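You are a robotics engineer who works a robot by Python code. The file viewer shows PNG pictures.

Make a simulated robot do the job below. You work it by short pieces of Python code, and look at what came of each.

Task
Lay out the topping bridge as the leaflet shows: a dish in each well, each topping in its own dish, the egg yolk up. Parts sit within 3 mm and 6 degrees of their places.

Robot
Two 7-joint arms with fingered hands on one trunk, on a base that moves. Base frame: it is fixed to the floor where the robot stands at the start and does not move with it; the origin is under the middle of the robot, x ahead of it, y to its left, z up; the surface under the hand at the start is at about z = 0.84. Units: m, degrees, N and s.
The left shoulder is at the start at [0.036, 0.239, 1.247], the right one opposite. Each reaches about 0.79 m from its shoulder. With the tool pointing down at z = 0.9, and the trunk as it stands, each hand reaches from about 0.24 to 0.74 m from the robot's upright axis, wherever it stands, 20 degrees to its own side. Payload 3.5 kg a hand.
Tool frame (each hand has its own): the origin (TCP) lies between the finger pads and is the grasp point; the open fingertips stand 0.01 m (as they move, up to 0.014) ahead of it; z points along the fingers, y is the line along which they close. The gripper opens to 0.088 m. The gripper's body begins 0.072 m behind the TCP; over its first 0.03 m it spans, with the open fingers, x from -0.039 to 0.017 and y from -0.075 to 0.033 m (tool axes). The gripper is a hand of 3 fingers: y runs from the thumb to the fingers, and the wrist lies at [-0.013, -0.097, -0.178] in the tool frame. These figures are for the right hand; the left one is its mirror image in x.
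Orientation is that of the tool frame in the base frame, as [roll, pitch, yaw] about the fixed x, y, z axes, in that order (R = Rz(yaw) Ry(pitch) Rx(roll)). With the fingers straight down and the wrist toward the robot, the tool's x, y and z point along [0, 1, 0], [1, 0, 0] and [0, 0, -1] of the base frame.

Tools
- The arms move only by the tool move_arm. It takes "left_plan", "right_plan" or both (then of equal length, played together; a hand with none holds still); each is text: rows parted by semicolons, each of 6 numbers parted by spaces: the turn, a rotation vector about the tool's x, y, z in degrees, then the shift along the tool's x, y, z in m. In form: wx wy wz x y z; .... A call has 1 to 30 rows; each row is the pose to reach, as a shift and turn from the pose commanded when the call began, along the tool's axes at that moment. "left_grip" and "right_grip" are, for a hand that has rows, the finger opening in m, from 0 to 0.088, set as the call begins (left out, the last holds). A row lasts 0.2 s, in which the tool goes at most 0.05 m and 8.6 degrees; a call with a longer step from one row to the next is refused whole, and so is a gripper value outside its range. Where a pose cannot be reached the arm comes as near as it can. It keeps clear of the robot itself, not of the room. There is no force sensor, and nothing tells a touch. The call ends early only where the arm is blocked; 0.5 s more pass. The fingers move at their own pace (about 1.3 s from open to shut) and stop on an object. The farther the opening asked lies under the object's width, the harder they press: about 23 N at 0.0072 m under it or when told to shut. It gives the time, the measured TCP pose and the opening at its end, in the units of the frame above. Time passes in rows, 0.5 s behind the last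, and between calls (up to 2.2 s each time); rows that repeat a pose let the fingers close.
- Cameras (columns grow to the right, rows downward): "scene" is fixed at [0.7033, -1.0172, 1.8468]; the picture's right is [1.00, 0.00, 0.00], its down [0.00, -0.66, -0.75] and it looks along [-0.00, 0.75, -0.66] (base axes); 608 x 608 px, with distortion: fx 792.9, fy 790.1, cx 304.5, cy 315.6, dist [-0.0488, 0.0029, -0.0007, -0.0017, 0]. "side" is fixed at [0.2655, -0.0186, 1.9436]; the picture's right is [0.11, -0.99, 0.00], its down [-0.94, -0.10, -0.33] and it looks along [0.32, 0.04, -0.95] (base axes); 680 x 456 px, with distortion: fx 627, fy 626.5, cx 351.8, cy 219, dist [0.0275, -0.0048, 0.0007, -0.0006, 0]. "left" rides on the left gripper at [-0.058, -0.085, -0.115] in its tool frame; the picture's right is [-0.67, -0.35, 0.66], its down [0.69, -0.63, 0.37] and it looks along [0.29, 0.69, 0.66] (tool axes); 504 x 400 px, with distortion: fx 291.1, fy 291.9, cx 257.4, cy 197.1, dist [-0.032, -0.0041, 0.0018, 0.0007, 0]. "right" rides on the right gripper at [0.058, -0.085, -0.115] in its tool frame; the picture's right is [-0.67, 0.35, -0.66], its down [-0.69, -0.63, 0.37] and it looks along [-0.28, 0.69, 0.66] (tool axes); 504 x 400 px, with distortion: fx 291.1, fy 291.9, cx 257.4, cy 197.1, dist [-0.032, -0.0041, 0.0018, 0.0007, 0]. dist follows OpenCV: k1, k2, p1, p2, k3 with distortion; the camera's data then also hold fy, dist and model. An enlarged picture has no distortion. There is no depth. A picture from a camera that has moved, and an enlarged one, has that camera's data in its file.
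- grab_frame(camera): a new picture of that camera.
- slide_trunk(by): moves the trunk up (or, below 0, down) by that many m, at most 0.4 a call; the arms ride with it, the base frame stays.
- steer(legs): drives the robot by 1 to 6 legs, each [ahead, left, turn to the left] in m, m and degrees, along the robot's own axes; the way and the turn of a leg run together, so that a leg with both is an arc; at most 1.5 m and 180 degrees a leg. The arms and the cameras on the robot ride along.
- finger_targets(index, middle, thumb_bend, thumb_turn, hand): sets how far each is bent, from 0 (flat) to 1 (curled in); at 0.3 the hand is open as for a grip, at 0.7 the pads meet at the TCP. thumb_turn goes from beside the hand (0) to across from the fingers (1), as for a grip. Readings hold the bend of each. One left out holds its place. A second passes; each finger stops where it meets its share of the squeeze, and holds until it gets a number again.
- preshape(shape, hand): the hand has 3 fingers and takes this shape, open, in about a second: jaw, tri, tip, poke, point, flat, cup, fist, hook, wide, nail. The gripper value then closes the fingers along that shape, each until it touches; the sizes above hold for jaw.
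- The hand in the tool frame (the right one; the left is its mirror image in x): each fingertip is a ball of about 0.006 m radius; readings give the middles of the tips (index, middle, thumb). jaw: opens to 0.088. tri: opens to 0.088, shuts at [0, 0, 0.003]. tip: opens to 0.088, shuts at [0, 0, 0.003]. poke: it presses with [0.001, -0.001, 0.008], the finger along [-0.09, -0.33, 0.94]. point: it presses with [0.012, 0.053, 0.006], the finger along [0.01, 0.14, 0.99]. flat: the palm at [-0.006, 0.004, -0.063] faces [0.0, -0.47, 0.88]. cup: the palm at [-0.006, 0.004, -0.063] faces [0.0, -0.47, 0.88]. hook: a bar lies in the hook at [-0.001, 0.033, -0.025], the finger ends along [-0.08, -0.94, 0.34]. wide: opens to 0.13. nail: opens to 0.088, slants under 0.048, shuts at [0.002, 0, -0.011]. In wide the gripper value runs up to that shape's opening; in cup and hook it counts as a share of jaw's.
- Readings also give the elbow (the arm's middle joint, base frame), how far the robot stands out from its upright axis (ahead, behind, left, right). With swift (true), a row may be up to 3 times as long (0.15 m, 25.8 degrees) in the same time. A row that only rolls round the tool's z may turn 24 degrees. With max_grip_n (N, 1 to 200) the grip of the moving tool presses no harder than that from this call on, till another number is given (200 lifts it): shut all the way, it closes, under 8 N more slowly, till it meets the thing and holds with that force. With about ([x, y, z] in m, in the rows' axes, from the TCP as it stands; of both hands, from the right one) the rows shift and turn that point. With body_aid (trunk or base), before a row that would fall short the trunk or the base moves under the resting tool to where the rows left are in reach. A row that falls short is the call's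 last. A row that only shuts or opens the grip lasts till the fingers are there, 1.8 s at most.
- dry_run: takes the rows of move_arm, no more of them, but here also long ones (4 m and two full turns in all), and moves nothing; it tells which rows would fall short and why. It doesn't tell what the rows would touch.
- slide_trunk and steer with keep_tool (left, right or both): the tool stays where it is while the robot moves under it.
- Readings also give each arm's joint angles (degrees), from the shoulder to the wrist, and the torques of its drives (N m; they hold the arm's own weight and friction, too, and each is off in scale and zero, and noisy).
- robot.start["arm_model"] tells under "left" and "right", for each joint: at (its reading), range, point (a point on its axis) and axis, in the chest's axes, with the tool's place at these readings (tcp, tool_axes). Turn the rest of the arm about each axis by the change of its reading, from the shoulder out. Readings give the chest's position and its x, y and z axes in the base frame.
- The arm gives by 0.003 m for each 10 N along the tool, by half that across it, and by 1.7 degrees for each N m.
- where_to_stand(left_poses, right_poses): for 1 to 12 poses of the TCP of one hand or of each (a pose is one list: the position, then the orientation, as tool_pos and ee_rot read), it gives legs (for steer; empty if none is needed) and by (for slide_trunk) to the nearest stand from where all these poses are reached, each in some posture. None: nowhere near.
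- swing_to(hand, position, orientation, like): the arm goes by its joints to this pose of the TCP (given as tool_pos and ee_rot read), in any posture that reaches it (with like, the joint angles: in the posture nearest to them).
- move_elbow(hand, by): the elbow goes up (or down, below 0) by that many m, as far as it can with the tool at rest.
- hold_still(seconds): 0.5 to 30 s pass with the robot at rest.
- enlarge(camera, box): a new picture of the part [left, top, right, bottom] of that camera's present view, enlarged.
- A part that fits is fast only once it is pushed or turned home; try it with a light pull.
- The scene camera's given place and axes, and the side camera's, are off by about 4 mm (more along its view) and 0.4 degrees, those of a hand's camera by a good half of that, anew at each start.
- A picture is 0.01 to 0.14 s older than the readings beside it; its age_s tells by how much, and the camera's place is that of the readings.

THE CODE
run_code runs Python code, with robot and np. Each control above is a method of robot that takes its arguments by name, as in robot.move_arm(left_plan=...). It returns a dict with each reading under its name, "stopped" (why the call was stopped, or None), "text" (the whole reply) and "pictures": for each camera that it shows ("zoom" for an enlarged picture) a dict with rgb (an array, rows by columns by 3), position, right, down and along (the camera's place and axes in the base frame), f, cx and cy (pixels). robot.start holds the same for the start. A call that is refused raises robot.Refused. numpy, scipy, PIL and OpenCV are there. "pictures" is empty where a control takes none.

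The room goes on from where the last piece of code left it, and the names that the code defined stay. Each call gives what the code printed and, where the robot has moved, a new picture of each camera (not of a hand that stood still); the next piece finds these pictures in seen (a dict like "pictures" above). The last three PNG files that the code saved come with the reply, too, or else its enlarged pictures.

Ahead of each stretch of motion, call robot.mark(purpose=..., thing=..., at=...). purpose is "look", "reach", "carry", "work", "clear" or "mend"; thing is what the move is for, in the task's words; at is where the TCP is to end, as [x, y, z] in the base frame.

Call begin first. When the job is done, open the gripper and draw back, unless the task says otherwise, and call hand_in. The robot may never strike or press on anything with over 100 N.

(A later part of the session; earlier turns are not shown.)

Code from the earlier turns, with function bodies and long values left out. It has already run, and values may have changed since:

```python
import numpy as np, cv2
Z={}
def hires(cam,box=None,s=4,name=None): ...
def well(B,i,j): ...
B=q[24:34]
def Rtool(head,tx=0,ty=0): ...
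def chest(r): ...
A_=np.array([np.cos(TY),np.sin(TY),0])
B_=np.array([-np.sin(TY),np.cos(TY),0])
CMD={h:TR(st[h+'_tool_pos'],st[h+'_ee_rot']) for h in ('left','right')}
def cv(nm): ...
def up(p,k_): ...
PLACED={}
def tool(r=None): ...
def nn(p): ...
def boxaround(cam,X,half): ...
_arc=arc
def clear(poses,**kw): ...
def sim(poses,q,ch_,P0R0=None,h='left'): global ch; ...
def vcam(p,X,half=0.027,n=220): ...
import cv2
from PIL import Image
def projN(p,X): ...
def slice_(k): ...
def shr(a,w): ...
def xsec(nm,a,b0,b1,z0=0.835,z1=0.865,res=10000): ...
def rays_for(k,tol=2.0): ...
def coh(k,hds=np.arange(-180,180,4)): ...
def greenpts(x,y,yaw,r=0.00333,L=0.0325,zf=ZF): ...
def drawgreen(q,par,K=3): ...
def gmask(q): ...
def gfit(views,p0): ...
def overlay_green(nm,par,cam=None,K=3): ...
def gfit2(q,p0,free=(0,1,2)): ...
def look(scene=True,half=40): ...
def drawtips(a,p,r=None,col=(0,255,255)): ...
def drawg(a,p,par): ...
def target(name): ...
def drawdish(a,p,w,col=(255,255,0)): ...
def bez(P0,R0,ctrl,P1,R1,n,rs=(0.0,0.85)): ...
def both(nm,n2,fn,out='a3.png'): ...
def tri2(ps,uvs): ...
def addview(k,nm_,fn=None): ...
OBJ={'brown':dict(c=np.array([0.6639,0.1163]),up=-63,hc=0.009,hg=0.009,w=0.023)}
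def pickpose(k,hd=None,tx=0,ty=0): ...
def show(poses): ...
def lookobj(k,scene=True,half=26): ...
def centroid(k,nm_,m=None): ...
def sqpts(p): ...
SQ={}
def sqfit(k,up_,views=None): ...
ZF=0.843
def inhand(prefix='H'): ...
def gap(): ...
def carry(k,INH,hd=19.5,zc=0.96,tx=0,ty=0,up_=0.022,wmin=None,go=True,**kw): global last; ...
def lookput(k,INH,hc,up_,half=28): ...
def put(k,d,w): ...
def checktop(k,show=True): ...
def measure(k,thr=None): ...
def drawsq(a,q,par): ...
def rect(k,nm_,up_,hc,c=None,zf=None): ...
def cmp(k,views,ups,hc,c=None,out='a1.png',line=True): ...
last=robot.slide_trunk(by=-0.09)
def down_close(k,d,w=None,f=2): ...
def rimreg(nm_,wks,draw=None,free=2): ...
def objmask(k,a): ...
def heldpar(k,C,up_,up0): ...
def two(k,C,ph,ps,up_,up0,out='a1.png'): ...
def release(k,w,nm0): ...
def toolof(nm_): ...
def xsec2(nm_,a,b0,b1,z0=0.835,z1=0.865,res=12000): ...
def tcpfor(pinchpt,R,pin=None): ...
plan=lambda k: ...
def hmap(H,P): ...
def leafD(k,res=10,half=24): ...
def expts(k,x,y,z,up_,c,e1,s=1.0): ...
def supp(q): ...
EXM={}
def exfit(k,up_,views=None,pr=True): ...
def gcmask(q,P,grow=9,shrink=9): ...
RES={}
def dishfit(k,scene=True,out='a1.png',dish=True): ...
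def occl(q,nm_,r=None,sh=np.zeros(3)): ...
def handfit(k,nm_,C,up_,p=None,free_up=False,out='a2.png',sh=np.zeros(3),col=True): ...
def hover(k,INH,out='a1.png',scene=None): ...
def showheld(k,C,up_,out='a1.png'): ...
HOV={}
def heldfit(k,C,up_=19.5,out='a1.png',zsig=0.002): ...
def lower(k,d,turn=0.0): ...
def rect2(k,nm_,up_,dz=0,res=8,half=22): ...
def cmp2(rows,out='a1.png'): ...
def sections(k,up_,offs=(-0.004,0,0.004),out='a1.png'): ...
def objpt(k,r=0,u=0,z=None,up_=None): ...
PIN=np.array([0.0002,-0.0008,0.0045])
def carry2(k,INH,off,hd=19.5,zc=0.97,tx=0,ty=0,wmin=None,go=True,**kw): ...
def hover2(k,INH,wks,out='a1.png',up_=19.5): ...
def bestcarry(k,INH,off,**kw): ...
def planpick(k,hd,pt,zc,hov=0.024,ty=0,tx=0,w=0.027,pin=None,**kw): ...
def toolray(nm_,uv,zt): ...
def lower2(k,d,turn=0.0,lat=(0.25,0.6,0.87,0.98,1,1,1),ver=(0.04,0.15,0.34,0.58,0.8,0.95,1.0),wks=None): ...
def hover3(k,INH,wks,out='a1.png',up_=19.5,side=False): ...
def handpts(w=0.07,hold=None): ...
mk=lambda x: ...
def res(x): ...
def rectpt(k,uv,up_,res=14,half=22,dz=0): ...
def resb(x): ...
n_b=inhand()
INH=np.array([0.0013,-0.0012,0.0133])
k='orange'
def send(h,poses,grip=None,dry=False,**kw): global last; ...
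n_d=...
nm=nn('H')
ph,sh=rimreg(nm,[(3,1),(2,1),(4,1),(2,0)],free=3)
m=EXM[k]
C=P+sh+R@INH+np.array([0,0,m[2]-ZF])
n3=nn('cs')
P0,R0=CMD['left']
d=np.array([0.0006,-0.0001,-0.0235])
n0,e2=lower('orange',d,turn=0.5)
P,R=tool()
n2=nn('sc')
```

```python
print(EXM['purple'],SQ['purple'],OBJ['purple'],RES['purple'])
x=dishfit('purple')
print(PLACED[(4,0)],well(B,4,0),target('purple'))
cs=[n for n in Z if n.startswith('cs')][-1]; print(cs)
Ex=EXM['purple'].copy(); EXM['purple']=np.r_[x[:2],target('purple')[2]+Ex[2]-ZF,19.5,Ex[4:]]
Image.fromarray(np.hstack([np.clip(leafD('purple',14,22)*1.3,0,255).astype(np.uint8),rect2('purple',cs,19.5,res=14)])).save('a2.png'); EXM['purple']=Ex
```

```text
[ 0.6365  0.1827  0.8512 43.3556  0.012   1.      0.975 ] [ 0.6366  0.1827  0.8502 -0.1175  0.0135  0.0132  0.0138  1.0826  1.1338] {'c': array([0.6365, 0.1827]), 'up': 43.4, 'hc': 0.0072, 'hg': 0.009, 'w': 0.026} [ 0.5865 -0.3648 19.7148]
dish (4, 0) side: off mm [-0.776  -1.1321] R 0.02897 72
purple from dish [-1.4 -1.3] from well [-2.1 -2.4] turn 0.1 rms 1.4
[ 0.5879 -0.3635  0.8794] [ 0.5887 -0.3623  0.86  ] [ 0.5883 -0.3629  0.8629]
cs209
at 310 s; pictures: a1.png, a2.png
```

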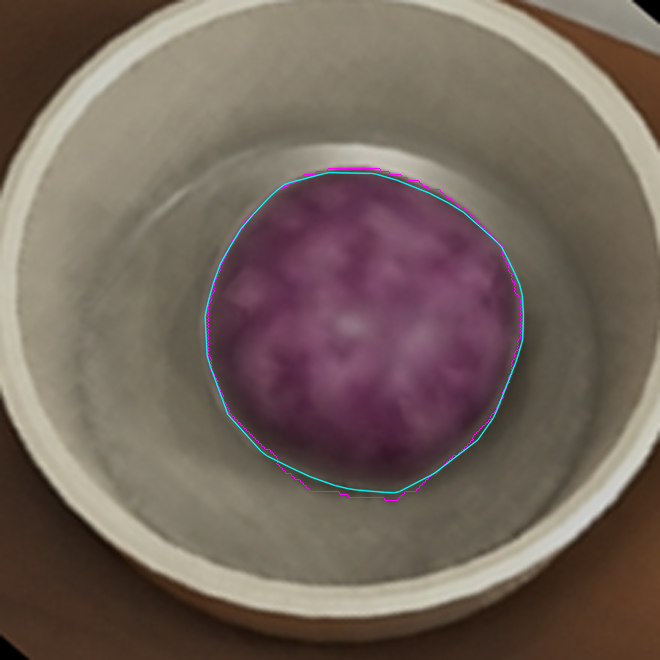

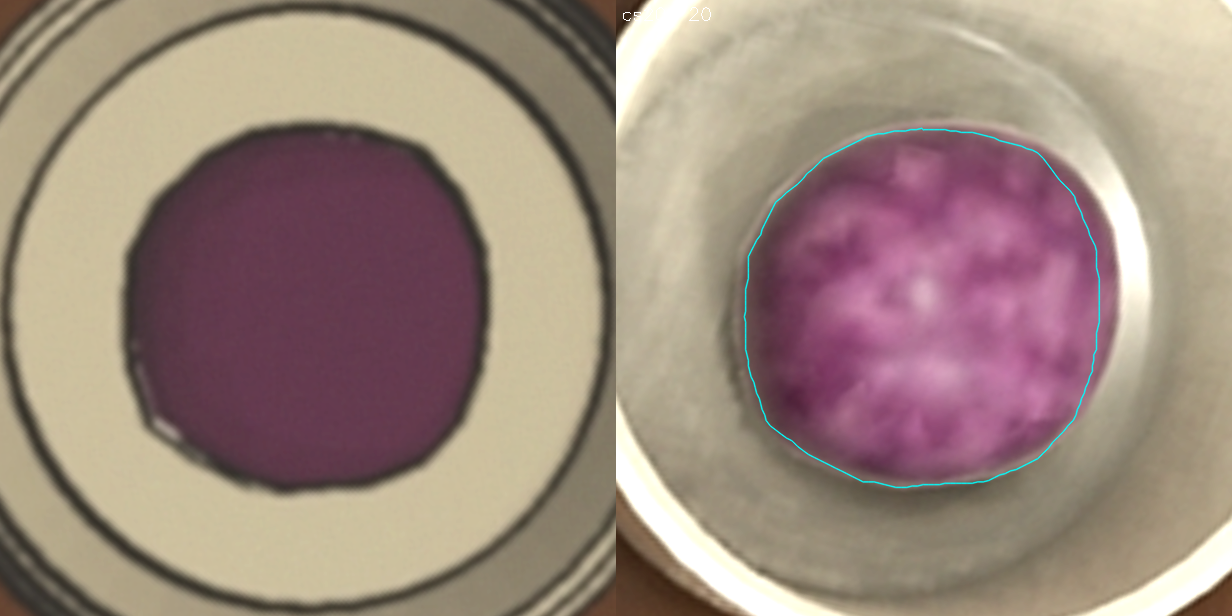

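```python
P0,R0=CMD['left']; q0=np.array(last['left_joint angles'])
Rn=Rtool(-133,0,3); Cp=np.r_[RES['purple'][:2],PLACED[(4,0)][2]]
Pn=Cp+np.array([0,0,0.0015])-Rn@np.array([0,-0.001,0.0045]); Phv=Pn+np.array([0,0,0.022])
ps=_arc(P0,R0,Phv,Rn,0.945,a=0.25,b=0.15,rmin=0.3)
print(len(ps),clear(ps+[(Pn,Rn)],w=0.026,q=q0)); print(sim(ps+[(Pn,Rn)],q0,chest(last),(P0,R0))[1]); show(ps)
```

```text
9 [('W40', -0.0036, 9.0), ('W31', -0.0004, 0.0), ('bridge', 0.0144, 9.0), ('post', 0.0163, 0.0), ('rail', 0.0186, 0.0), ('W30', 0.0234, 0.0), ('W41', 0.0296, 9.0)]
q 48 28 -7 43 93 -93 -50 | E a0.48 b-0.13 z1.09 | zmin 1.089 bmax -0.088 err 0.0000 margin 38(j6) rows 10
[ 0.6347 -0.2615  0.9066] -158.5
[ 0.6347 -0.2615  0.9196] -158.5
[ 0.6328 -0.266   0.9395] -157.3
[ 0.6225 -0.2894  0.945 ] -151.3
[ 0.6114 -0.3136  0.945 ] -145.3
[ 0.5994 -0.3384  0.9418] -139.3
[ 0.5874 -0.3621  0.9264] -133.7
[ 0.5857 -0.3653  0.9134] -133.0
[ 0.5857 -0.3653  0.9074] -133.0
at 310 s; pictures: none, as the robot has not moved
```

```python
robot.mark(purpose='mend',thing='purple topping',at=[float(x) for x in Pn])
send('left',ps)
nm=nn('H'); hires('left',[200,100,480,390],4,nm); ph,sh=rimreg(nm,[(4,0),(3,0),(4,1)],free=3); P,R=toolof(nm); print(nm,P+sh,Phv)
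m=EXM['purple']; Cz=target('purple')[2]+m[2]-ZF
X,u_=handfit('purple',nm,np.r_[RES['purple'][:2],Cz],19.5,p=ph,sh=sh,col=False,out='a2.png')
print('purple from well',(X[:2]-well(B,4,0)[:2])*1000)
dishfit('orange')
```

```text
t 312.3 stopped None pos [ 0.5836 -0.3671  0.9083] rot [180.0, -2.8, -42.9] w 0.0278
  q [47.4, 29.6, -6.7, 51.2, 95.2, -98.0, -43.6] elbow a0.487 b-0.118 z1.083 chest [0.0586, 0.0269, 1.2452]
  err mm [-2.0799 -1.7618  0.8668] deg [0.1363 0.1464 0.1   ] tips [[-0.0001, 0.0185, 0.0037], [0.0068, -0.0032, -0.0397], [0.0003, -0.021, 0.002]]
rimreg H210 137 shift mm [ 1.06 -0.26  0.85] mad 0.0
H210 [ 0.5842 -0.3648  0.909 ] [ 0.5857 -0.3653  0.9074]
purple H210 at [ 0.5867 -0.3649  0.8712] up 19.5 in tool [-0.  -1.4 37.9] n 45 rms 1.0
purple from well [-2.026 -2.527]
dish (3, 1) side: off mm [-0.596   0.9129] R 0.02884 32
orange from dish [-0.9  0.1] from well [-1.  -0.1] turn -5.9 rms 5.6
at 312 s; pictures: scene, left, side, a2.png, a1.png
```

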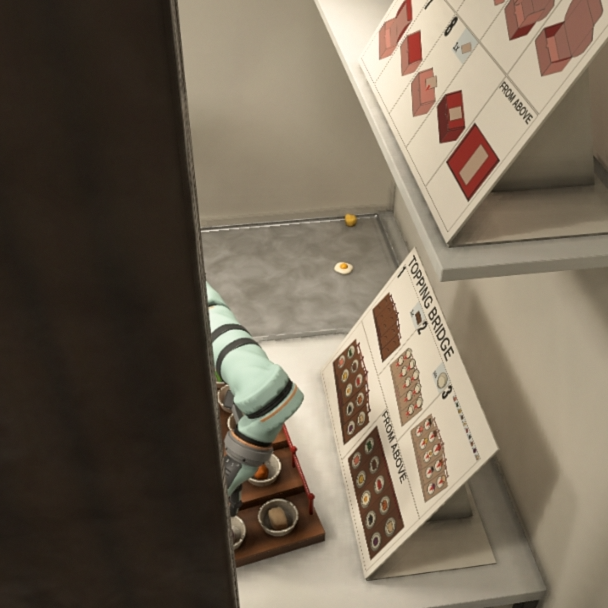

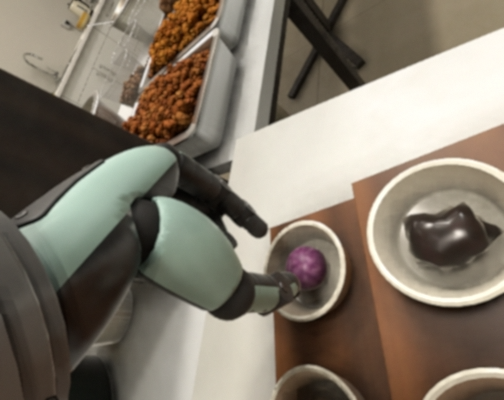

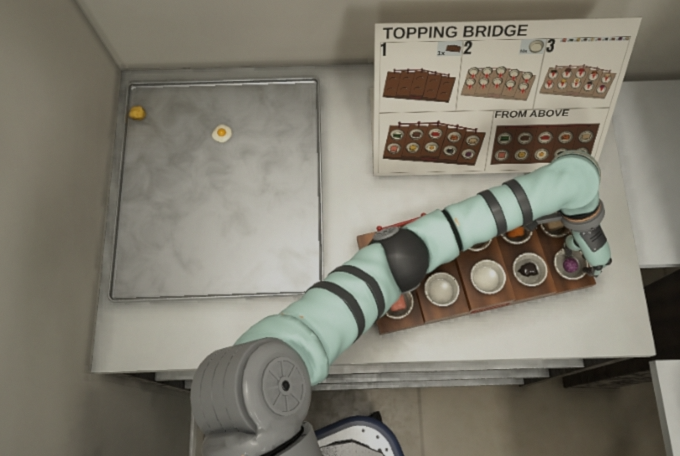

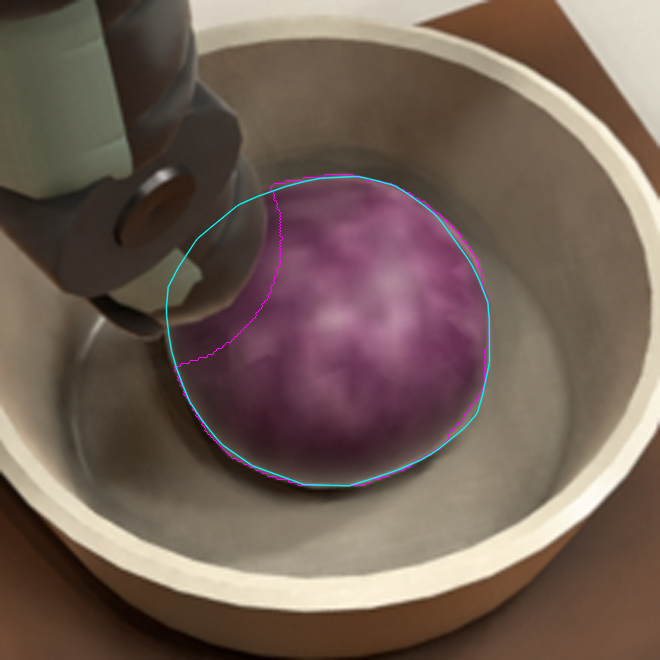

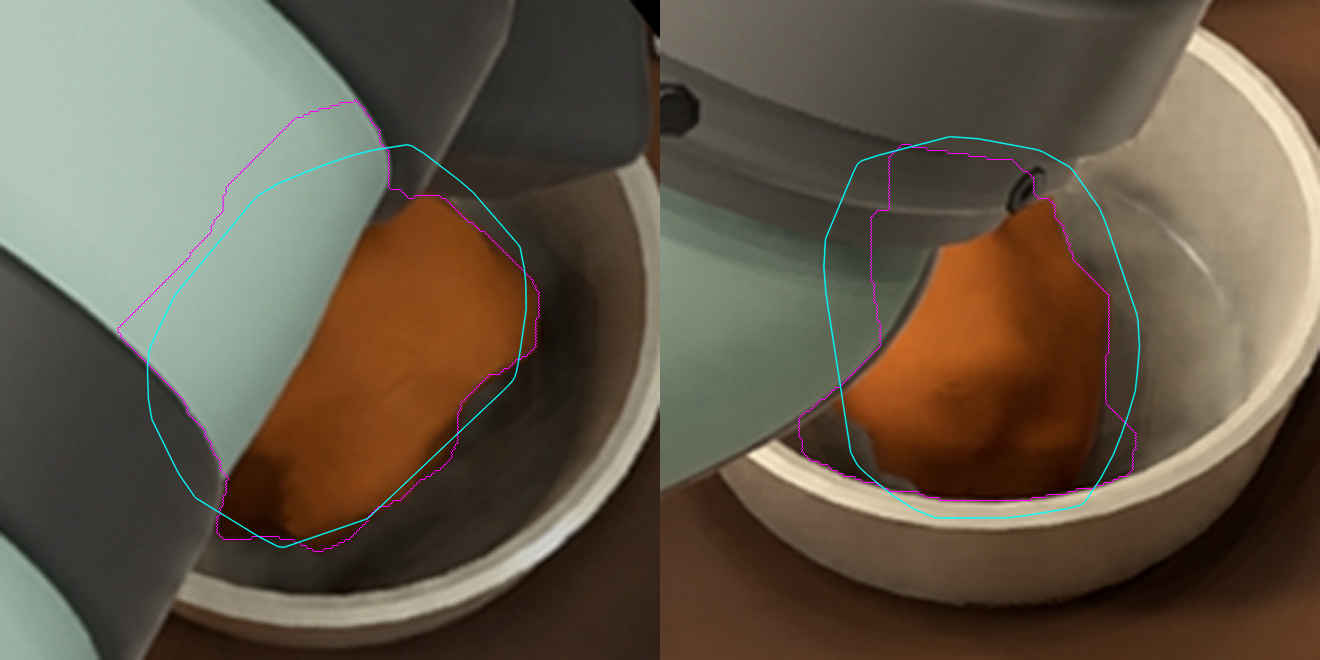

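```python
P0,R0=CMD['left']; mid=P+sh+R@np.array([0,-0.0012,0.0052]); dirn=np.array([np.cos(np.radians(49)),np.sin(np.radians(49)),0])
d=np.r_[X[:2]-mid[:2],PLACED[(4,0)][2]+0.0055-(P+sh)[2]]; print(d)
ps=[(P0+np.r_[d[:2]*min(1,s*1.6),d[2]*s],R0) for s in (0.3,0.7,0.93,1.0)]
send('left',ps,grip=0.024); print(gap())
na=nn('H'); hires('left',[205,180,365,340],5,na); ph,sh=rimreg(na,[(4,0)],free=3); P,R=toolof(na); print('TCP-rim',(P+sh)[2]-PLACED[(4,0)][2])
X,u_=handfit('purple',na,np.r_[X[:2],Cz],19.5,p=ph,sh=sh,col=False,out='a2.png'); print('purple from well',(X[:2]-well(B,4,0)[:2])*1000)
Image.fromarray(Z[na]['rgb']).save('a1.png')
n3=nn('cs'); hires('side',boxaround('side',X,22),6,n3); Image.fromarray(up(Z[n3],3)['rgb']).save('a3.png')
```

```text
[ 0.0014 -0.0008 -0.0241]
t 313.6 stopped None pos [ 0.5849 -0.3668  0.8839] rot [180.0, -2.8, -43.0] w 0.0224
  q [47.8, 28.2, -6.6, 45.9, 93.2, -94.5, -49.2] elbow a0.479 b-0.126 z1.084 chest [0.0585, 0.0267, 1.2452]
  err mm [-2.1839 -0.6244  0.521 ] deg [ 0.1364  0.1463 -0.    ] tips [[-0.0001, 0.0178, 0.0039], [0.0069, -0.0033, -0.0391], [-0.0003, -0.0188, 0.0029]]
0.0246
rimreg H214 44 shift mm [ 4.37 10.27 10.58] mad 0.17
TCP-rim 0.015507235745772618
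purple H214 at [ 0.5877 -0.366   0.8712] up 19.5 in tool [ 4.7  9.8 24. ] n 40 rms 2.9
purple from well [-0.9594 -3.7001]
at 314 s; pictures: scene, left, side, a2.png, a1.png, a3.png
```

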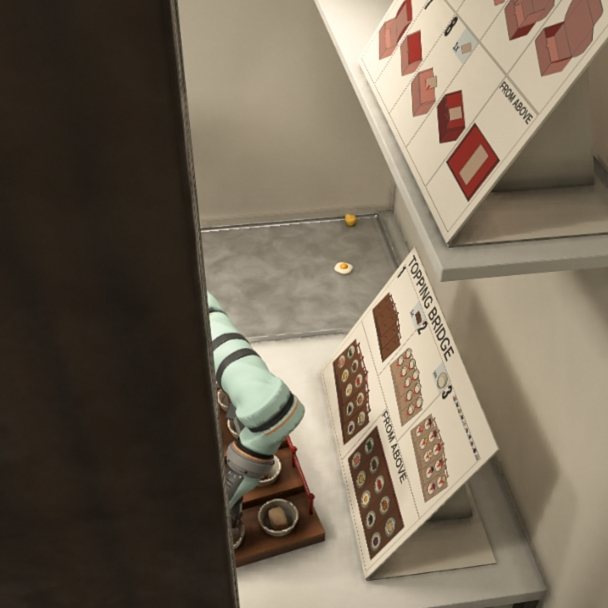

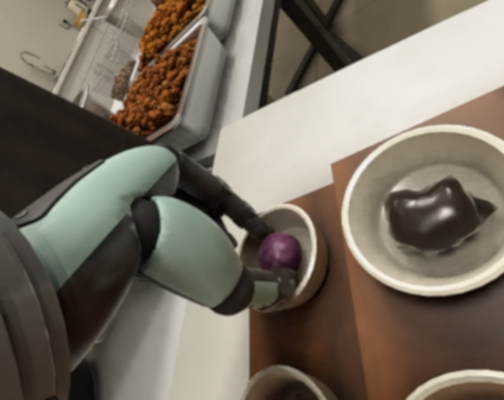

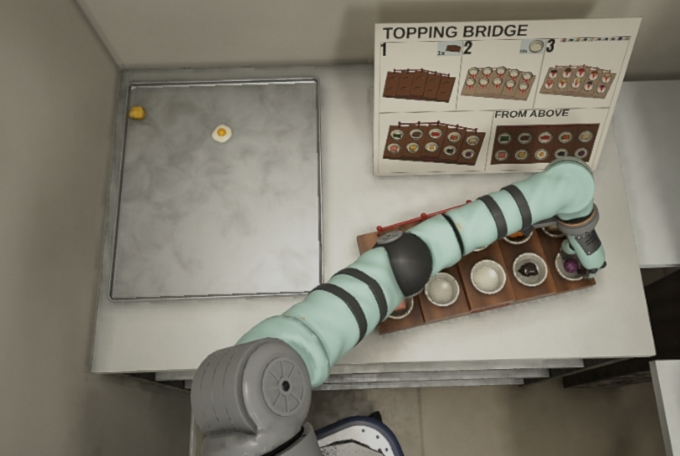

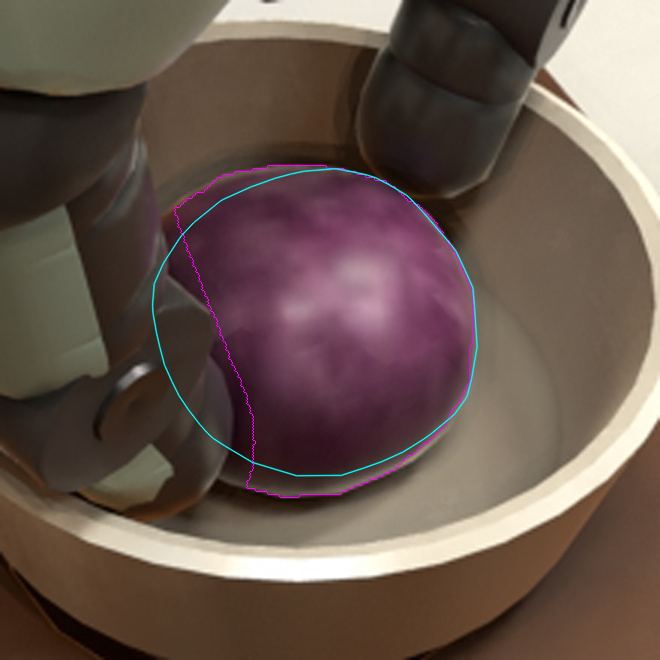

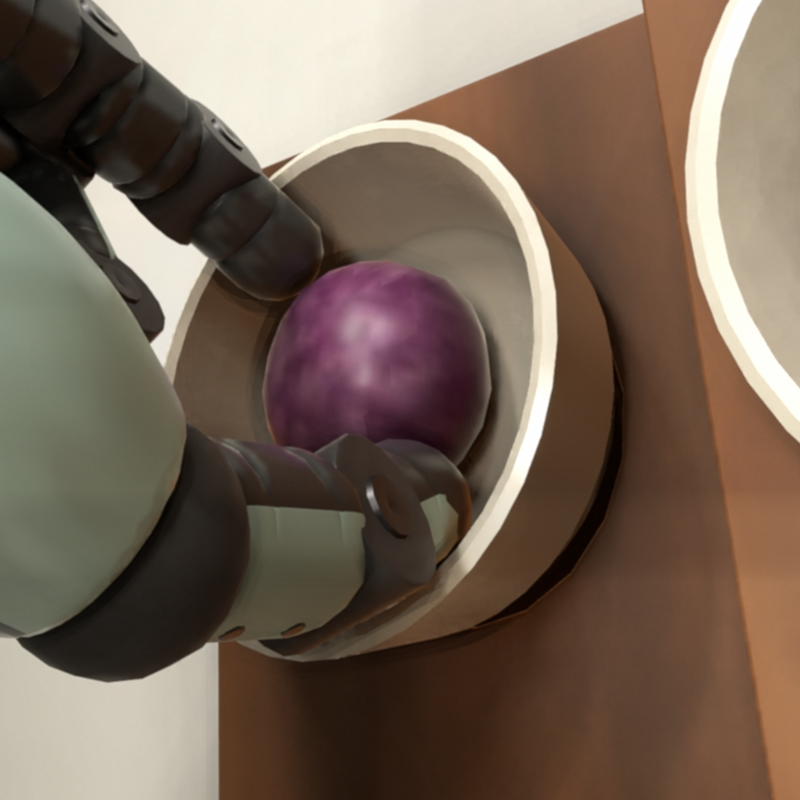

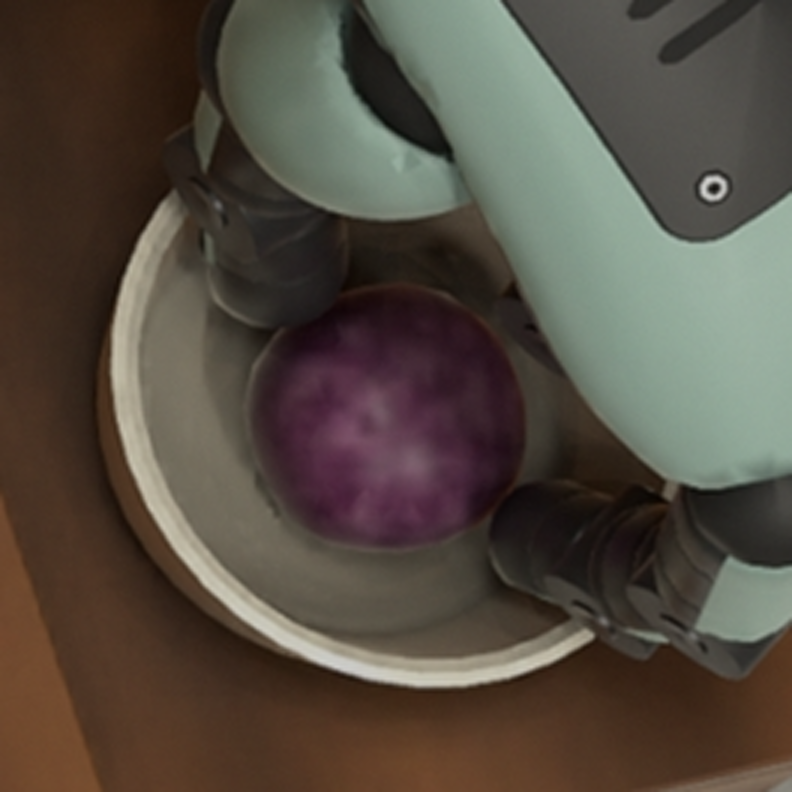

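```python
nb=nn('H'); hires('left',[200,100,500,400],4,nb); ph,sh=rimreg(nb,[(3,0),(3,1)],free=3); P,R=toolof(nb); print(P+sh,'TCP-rim',(P+sh)[2]-PLACED[(4,0)][2])
a=Z[nb]['rgb'].copy(); a=drawdish(a,ph,(4,0)); a=drawdish(a,ph,(3,0)); Image.fromarray(a).save('a1.png')
q=up(vcam(cv(n3),np.array(PLACED[(4,0)]),half=0.036,n=300),3); Image.fromarray(drawdish(q['rgb'].copy(),q,(4,0))).save('a2.png')
```

```text
rimreg H216 70 shift mm [-0.48 -0.29 -0.29] mad 0.01
[ 0.5853 -0.3655  0.8841] TCP-rim 0.004645394062720021
at 314 s; pictures: a1.png, a2.png
```

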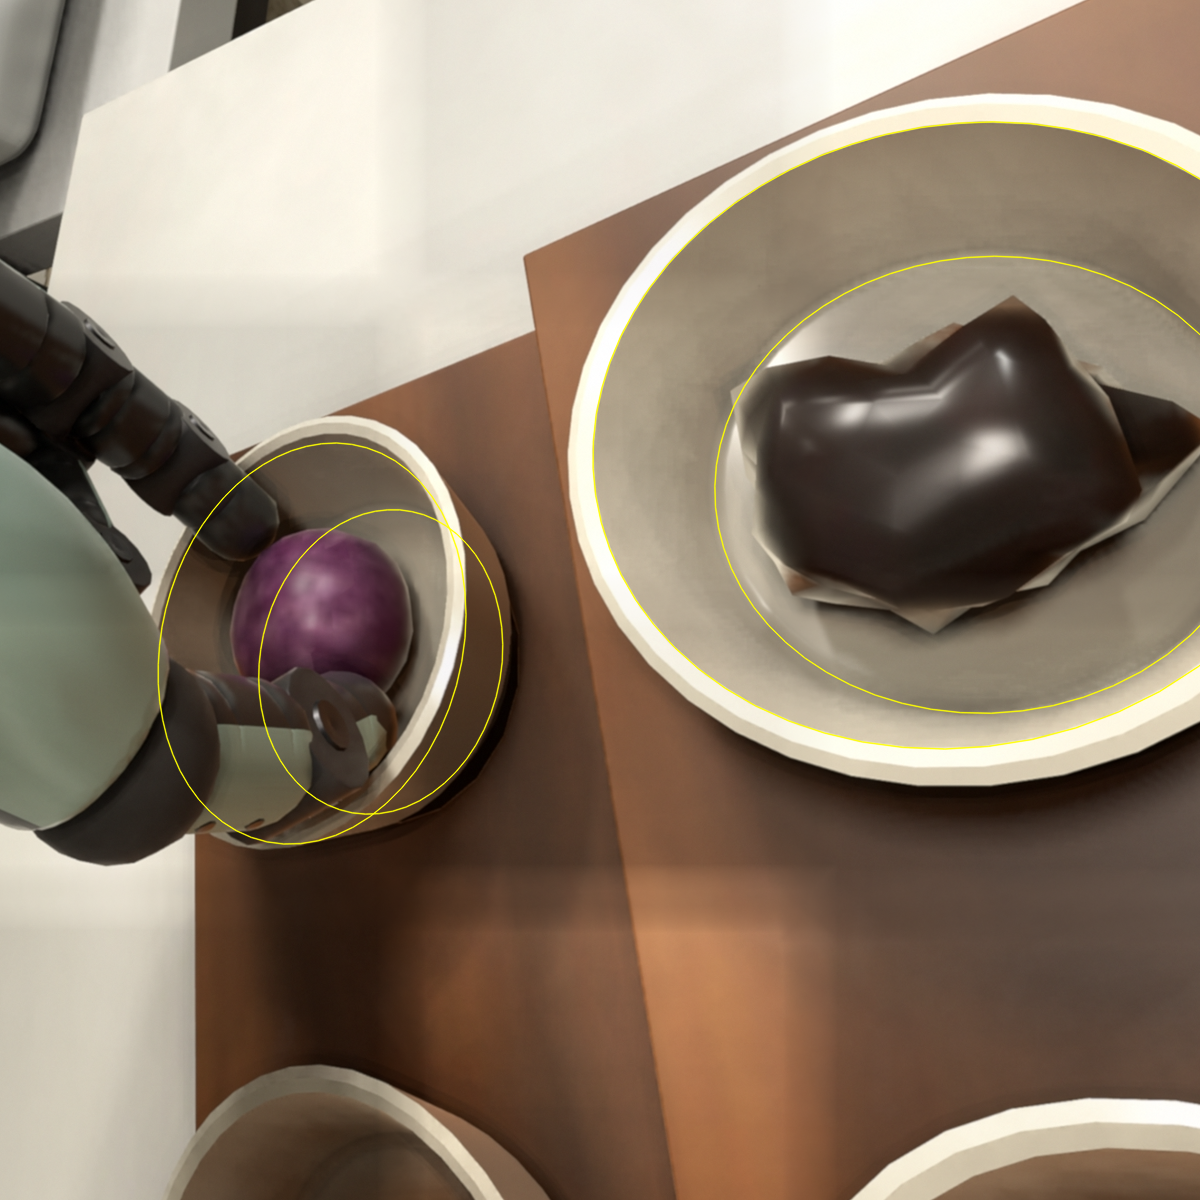

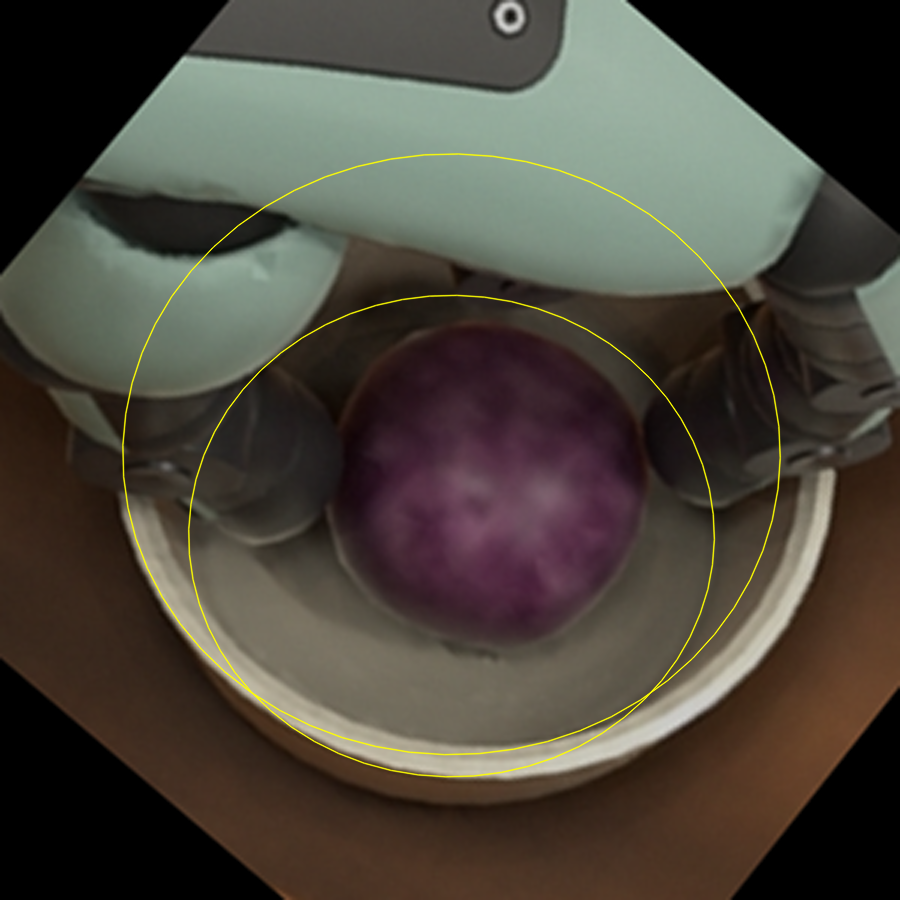

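```python
P0,R0=CMD['left']
ps=[(P0+dirn*0.0036*s+np.array([0,0,0.0008*s]),R0) for s in (0.3,0.7,1.0)]
send('left',ps,grip=0.0208); print(gap())
nb=nn('H'); hires('left',[200,100,500,400],4,nb); ph,sh=rimreg(nb,[(3,0),(3,1)],free=3); P,R=toolof(nb); print(P+sh,'TCP-rim',(P+sh)[2]-PLACED[(4,0)][2])
a=Z[nb]['rgb'].copy(); a=drawdish(a,ph,(4,0)); Image.fromarray(a[300:950,50:700]).save('a1.png')
n3=nn('cs'); hires('side',boxaround('side',np.array(PLACED[(4,0)]),24),6,n3)
q=up(vcam(cv(n3),np.array(PLACED[(4,0)]),half=0.036,n=300),3); a=drawdish(q['rgb'].copy(),q,(4,0))
cv2.polylines(a,[cv2.convexHull(np.round(projN(q,expts('purple',*target('purple')[:2],Cz,19.5,*EXM['purple'][4:7]))*8).astype(np.int32))],True,(0,255,255),1,cv2.LINE_AA,3); Image.fromarray(a).save('a2.png')
```

```text
t 314.4 stopped None pos [ 0.5885 -0.3638  0.8858] rot [-179.9, -2.8, -43.0] w 0.0194
  q [47.5, 28.6, -6.4, 46.5, 93.5, -94.9, -49.0] elbow a0.483 b-0.124 z1.083 chest [0.0585, 0.0266, 1.2452]
  err mm [-0.9457 -0.3414  1.621 ] deg [0.2094 0.0782 0.0051] tips [[-0.0002, 0.0157, 0.0041], [0.0069, -0.0033, -0.0391], [-0.0004, -0.0167, 0.0033]]
0.0204
rimreg H217 79 shift mm [ 0.63  0.06 -0.64] mad 0.02
[ 0.5877 -0.363   0.8851] TCP-rim 0.00565178534717925
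at 314 s; pictures: scene, side, a1.png, a2.png
```

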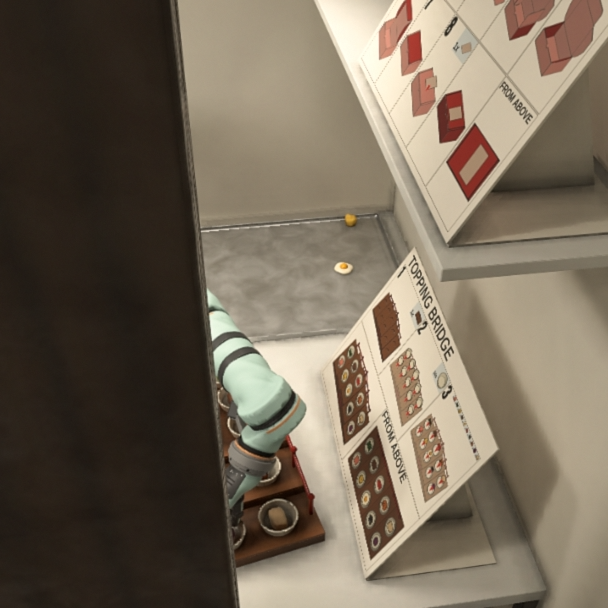

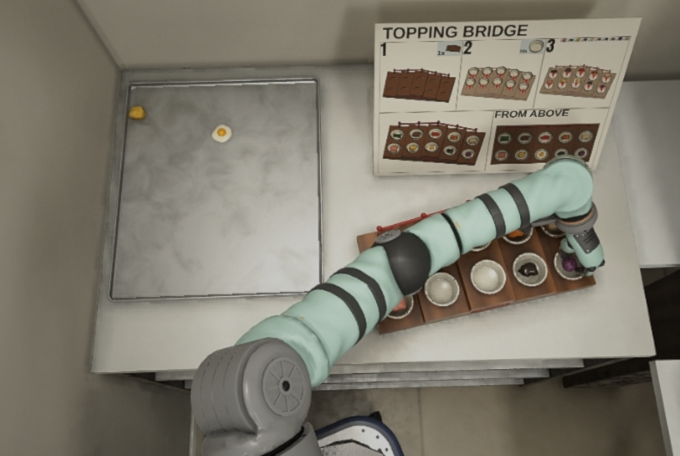

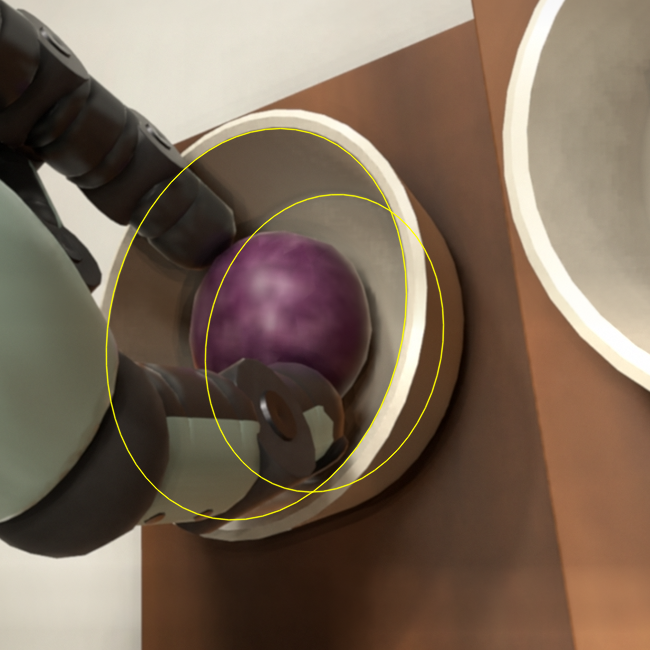

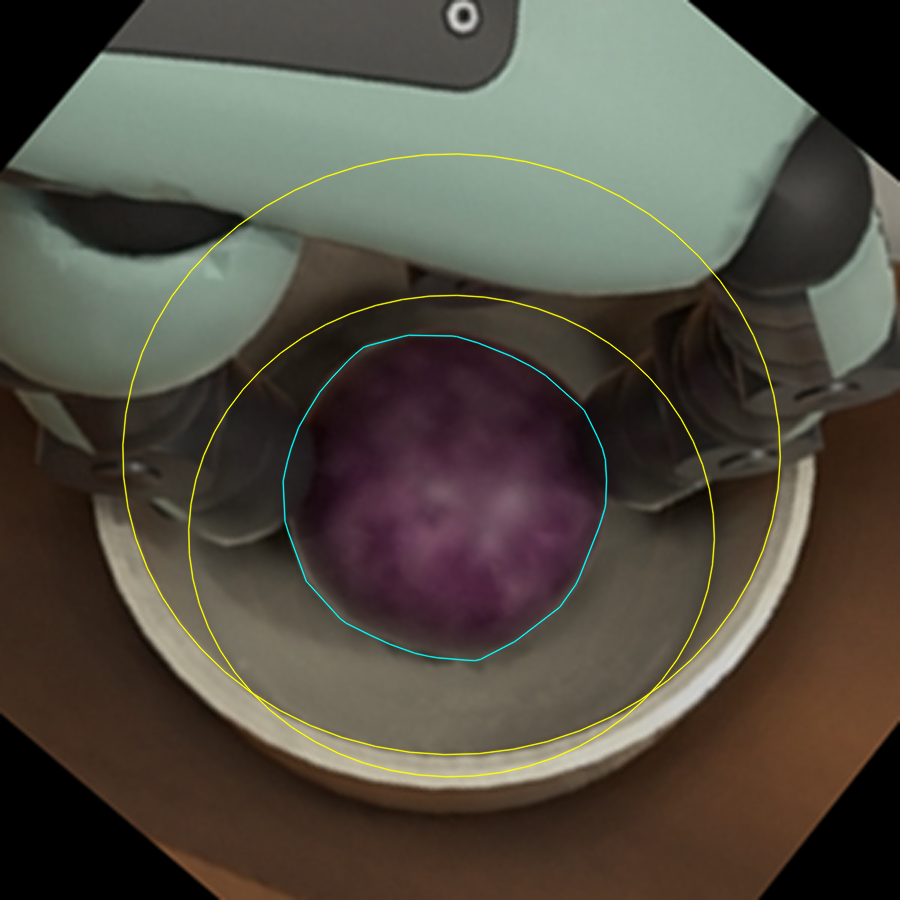

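```python
k='yellow'; C=np.array(EXM[k][:3]); o=[]; nms=[]
for cam,pf in (('side','cs'),('scene','sc')):
    n=nn(pf); hires(cam,boxaround(cam,C,24),6,n); q=up(vcam(cv(n),C,half=0.033,n=270),2); a=q['rgb'].copy(); m=EXM[k]
    cv2.polylines(a,[cv2.convexHull(np.round(projN(q,expts(k,*m[:7]))*8).astype(np.int32))],True,(0,255,255),1,cv2.LINE_AA,3); o.append(a); nms.append(n)
q=up(vcam(cv('H193'),C,half=0.033,n=270),2); o.append(q['rgb'])
Image.fromarray(np.hstack(o)).save('a1.png'); print(nms,SQ[k])
L=np.clip(leafD(k,11,22)*1.3,0,255).astype(np.uint8)
Image.fromarray(np.vstack([np.hstack([L]+[rect2(k,v,u_,res=11) for v in nms+['H193']]) for u_ in (186.4,6.4)])).save('a2.png')
```

```text
['cs219', 'sc220'] [ 0.8017  0.4634  0.8537 -1.0188  0.0153  0.0133  0.0114  0.5317  1.1176]
at 314 s; pictures: a1.png, a2.png
```

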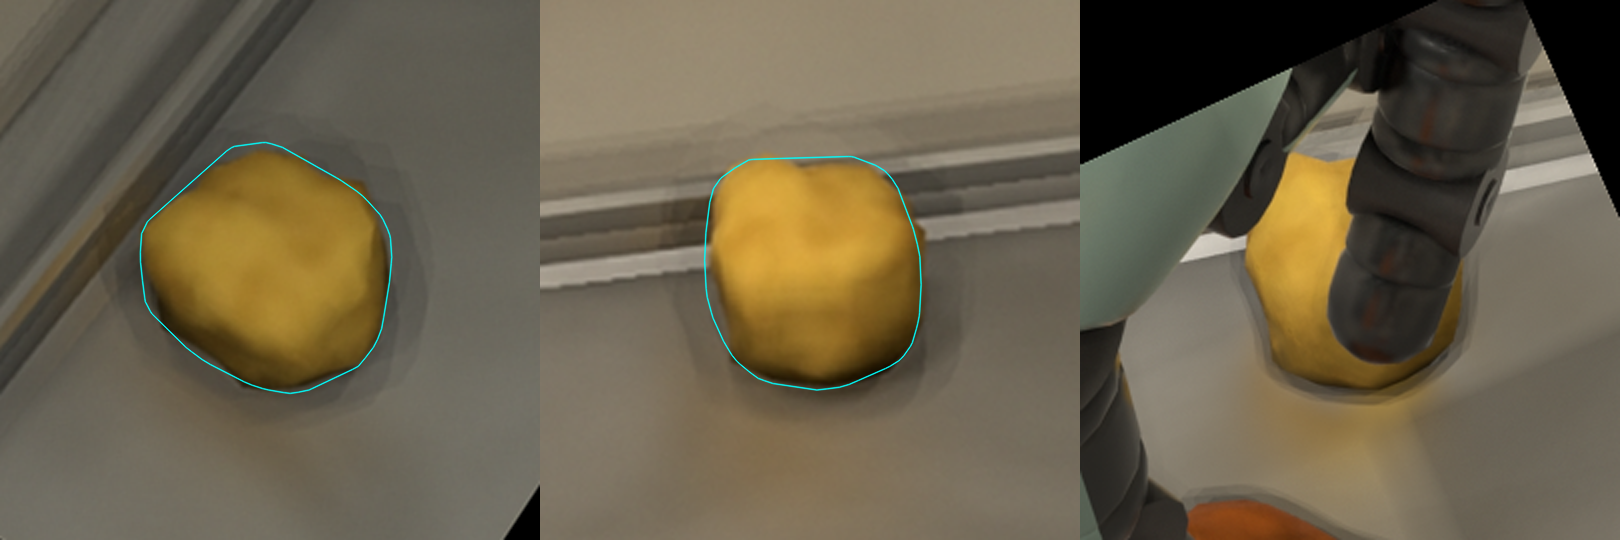

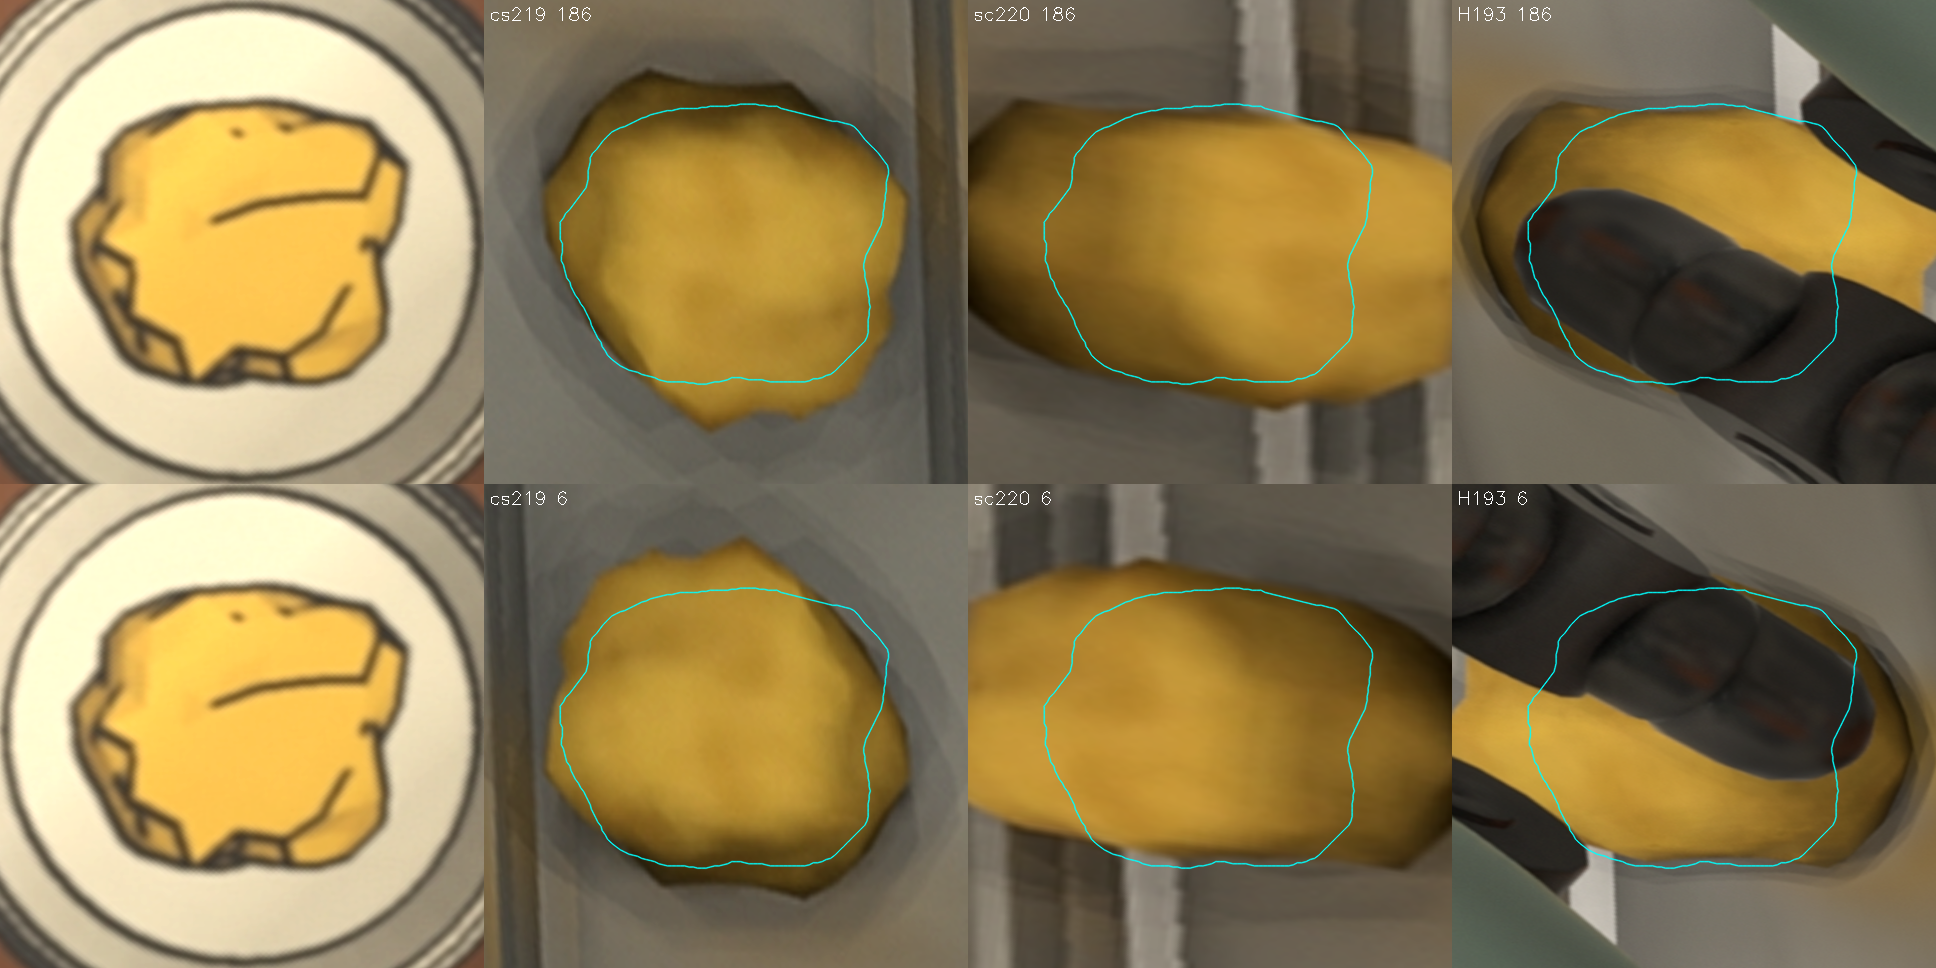

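```python
k='yellow'; OBJ[k]=dict(c=np.array(EXM[k][:2]),up=186.4,hc=0.0105,hg=0.011,w=0.026)
print('b of yellow',np.array(EXM[k][:3])@B_,'a',np.array(EXM[k][:3])@A_,A_,B_)
P0,R0=CMD['left']; q0=np.array(last['left_joint angles']); pt=objpt(k,0,0,0.8545)
for hd in (7,):
  for ty in (14,18,22):
    Rk=Rtool(hd,0,ty); Pk=tcpfor(pt,Rk,PIN); Phov=Pk-Rk[:,2]*0.032
    for bg in (-0.04,-0.08):
        ps=_arc(P0,R0,Phov,Rk,0.985,a=0.12,b=0.08,rmin=0.3,bulge=bg,w=8.2)
        print(hd,ty,bg,len(ps),clear(ps[2:]+[(Pk,Rk)],w=0.032,q=q0)); q1,t_=sim(ps+[(Pk,Rk)],q0,chest(last),(P0,R0)); print('    ',t_)
```

```text
b of yellow 0.3425909116146132 a 0.860112812869158 [0.9895 0.1444 0.    ] [-0.1444  0.9895  0.    ]
7 14 -0.04 28 [('leaflet', -0.0111, 11.3), ('yellow', -0.0033, 26.0), ('table', 0.005, 26.0), ('wallL', 0.0149, 26.0)]
     q -24 49 59 44 54 -50 2 | E a0.49 b0.25 z1.09 | zmin 1.088 bmax 0.266 err 0.0000 margin 37(j1) rows 29
7 14 -0.08 27 [('yellow', -0.0033, 25.0), ('leaflet', -0.0007, 11.0), ('table', 0.005, 25.0), ('wallL', 0.0149, 25.0)]
     q -23 49 62 44 53 -52 0 | E a0.49 b0.24 z1.09 | zmin 1.079 bmax 0.261 err 0.0000 margin 38(j1) rows 28
7 18 -0.04 27 [('leaflet', -0.0104, 11.0), ('yellow', -0.0033, 25.0), ('table', 0.0049, 25.0), ('wallL', 0.0274, 25.0)]
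     q -24 48 57 47 48 -51 6 | E a0.49 b0.25 z1.09 | zmin 1.087 bmax 0.263 err 0.0000 margin 37(j1) rows 28
7 18 -0.08 27 [('yellow', -0.0033, 25.0), ('leaflet', -0.0001, 11.0), ('table', 0.0049, 25.0), ('wallL', 0.0274, 25.0)]
     q -23 48 60 47 47 -52 5 | E a0.49 b0.24 z1.08 | zmin 1.078 bmax 0.259 err 0.0000 margin 39(j1) rows 28
7 22 -0.04 27 [('leaflet', -0.0112, 11.0), ('yellow', -0.0033, 25.0), ('table', 0.0049, 25.0)]
     q -24 48 56 49 42 -51 10 | E a0.48 b0.25 z1.08 | zmin 1.083 bmax 0.260 err 0.0000 margin 38(j1) rows 28
7 22 -0.08 27 [('yellow', -0.0033, 25.0), ('leaflet', 0.0009, 11.0), ('table', 0.0049, 25.0)]
     q -23 47 58 49 41 -52 9 | E a0.48 b0.24 z1.08 | zmin 1.077 bmax 0.257 err 0.0000 margin 39(j1) rows 28
at 314 s; pictures: none, as the robot has not moved
```

```python
hd,ty=7,18
Rk=Rtool(hd,0,ty); Pk=tcpfor(pt,Rk,PIN); Phov=Pk+np.array([0,0,0.030])-Rk[:,2]*0.004
for bg in (None,-0.15,-0.18):
    ps=_arc(P0,R0,Phov,Rk,0.98,a=0.15,b=0.06,rmin=0.3,bulge=bg,w=8.2,v=0.046)
    print(bg,len(ps),clear(ps[2:]+[(Pk,Rk)],w=0.032,q=q0)); q1,t_=sim(ps+[(Pk,Rk)],q0,chest(last),(P0,R0)); print('    ',t_)
ps=_arc(P0,R0,Phov,Rk,0.98,a=0.15,b=0.06,rmin=0.3,bulge=-0.18,w=8.2,v=0.046); show(ps); print(send('left',ps,dry=True))
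INHy=Rk.T@(np.r_[pt[:2],ZF]-Pk); Rp=Rtool(-160,0,ty); Ph=target(k)-Rp@INHy+np.array([0,0,0.03])
for bg in (None,-0.04,-0.08):
    pc=_arc(Pk+np.array([0,0,0.03]),Rk,Ph,Rp,0.98,a=0.04,b=0.07,rmin=0.3,bulge=bg,dh=-167,w=8.2)
    print(bg,len(pc),clear(pc+[(Ph-np.array([0,0,0.022]),Rp)],w=0.026,q=q1)); print('    ',sim(pc,q1,chest(last),(Pk,Rk))[1])
```

```text
None 26 [('yellow', -0.0033, 24.0), ('table', 0.0049, 24.0), ('post', 0.0254, 4.0), ('wallL', 0.0274, 24.0)]
     q -22 47 62 47 45 -52 3 | E a0.49 b0.24 z1.08 | zmin 1.055 bmax 0.261 err 0.0000 margin 27(j4) rows 27
-0.15 26 [('yellow', -0.0033, 24.0), ('table', 0.0049, 24.0), ('post', 0.0254, 4.0), ('wallL', 0.0274, 24.0)]
     q -22 47 62 47 45 -52 3 | E a0.49 b0.24 z1.08 | zmin 1.061 bmax 0.259 err 0.0000 margin 34(j4) rows 27
-0.18 26 [('yellow', -0.0033, 24.0), ('table', 0.0049, 24.0), ('post', 0.0254, 4.0), ('wallL', 0.0274, 24.0)]
     q -22 47 62 47 45 -52 3 | E a0.49 b0.24 z1.08 | zmin 1.055 bmax 0.261 err 0.0000 margin 27(j4) rows 27
[ 0.5894 -0.3635  0.891 ] -133.0
[ 0.5894 -0.3635  0.9057] -133.0
[ 0.5938 -0.3521  0.9284] -131.4
[ 0.6067 -0.3155  0.9472] -126.3
[ 0.619  -0.2759  0.96  ] -120.3
[ 0.6302 -0.2349  0.9694] -113.9
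[ 0.6401 -0.1936  0.9759] -106.9
[ 0.6487 -0.1547  0.9793] -99.9
[ 0.6565 -0.1182  0.98  ] -92.9
[ 0.664  -0.0837  0.98  ] -85.9
[ 0.6718 -0.0508  0.98  ] -78.9
[ 0.6801 -0.0189  0.98  ] -71.9
[0.6894 0.0126 0.98  ] -64.9
[0.6996 0.0444 0.98  ] -57.9
[0.7109 0.0771 0.9798] -50.9
[0.7231 0.1113 0.978 ] -43.9
[0.736  0.1478 0.9743] -36.9
[0.7494 0.1871 0.9688] -29.9
[0.7621 0.2281 0.9618] -23.2
[0.7734 0.2693 0.9538] -16.9
[0.783  0.3108 0.9449] -11.1
[0.7909 0.3524 0.9352] -5.7
[0.797  0.3941 0.9243] -0.5
[0.8011 0.4354 0.9114] 4.2
[0.8027 0.4596 0.8993] 6.9
[0.8028 0.4605 0.8925] 7.0
every row is in reach
left fingertips at the last pose, as now bent (base frame): [[0.819, 0.463, 0.889], [0.8, 0.455, 0.932], [0.786, 0.459, 0.89]]
None 25 [('W10', -0.0022, 25.0), ('bridge', 0.0158, 25.0), ('yellow', 0.0229, 0.0), ('W11', 0.0239, 25.0)]
     q 0 49 2 111 117 -99 -56 | E a0.52 b0.13 z1.05 | zmin 1.051 bmax 0.277 err 0.0000 margin 18(j4) rows 25
-0.04 25 [('W10', -0.0022, 25.0), ('bridge', 0.0158, 25.0), ('yellow', 0.0227, 0.0), ('W11', 0.0239, 25.0), ('wallL', 0.0299, 0.0)]
     q 0 49 3 111 117 -100 -56 | E a0.52 b0.13 z1.05 | zmin 1.047 bmax 0.259 err 0.0000 margin 29(j4) rows 25
-0.08 25 [('W10', -0.0022, 25.0), ('bridge', 0.0158, 25.0), ('yellow', 0.0228, 0.0), ('W11', 0.0239, 25.0)]
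     q 0 49 2 111 117 -99 -56 | E a0.52 b0.13 z1.05 | zmin 1.050 bmax 0.269 err 0.0000 margin 23(j4) rows 25
at 314 s; pictures: scene, side
```

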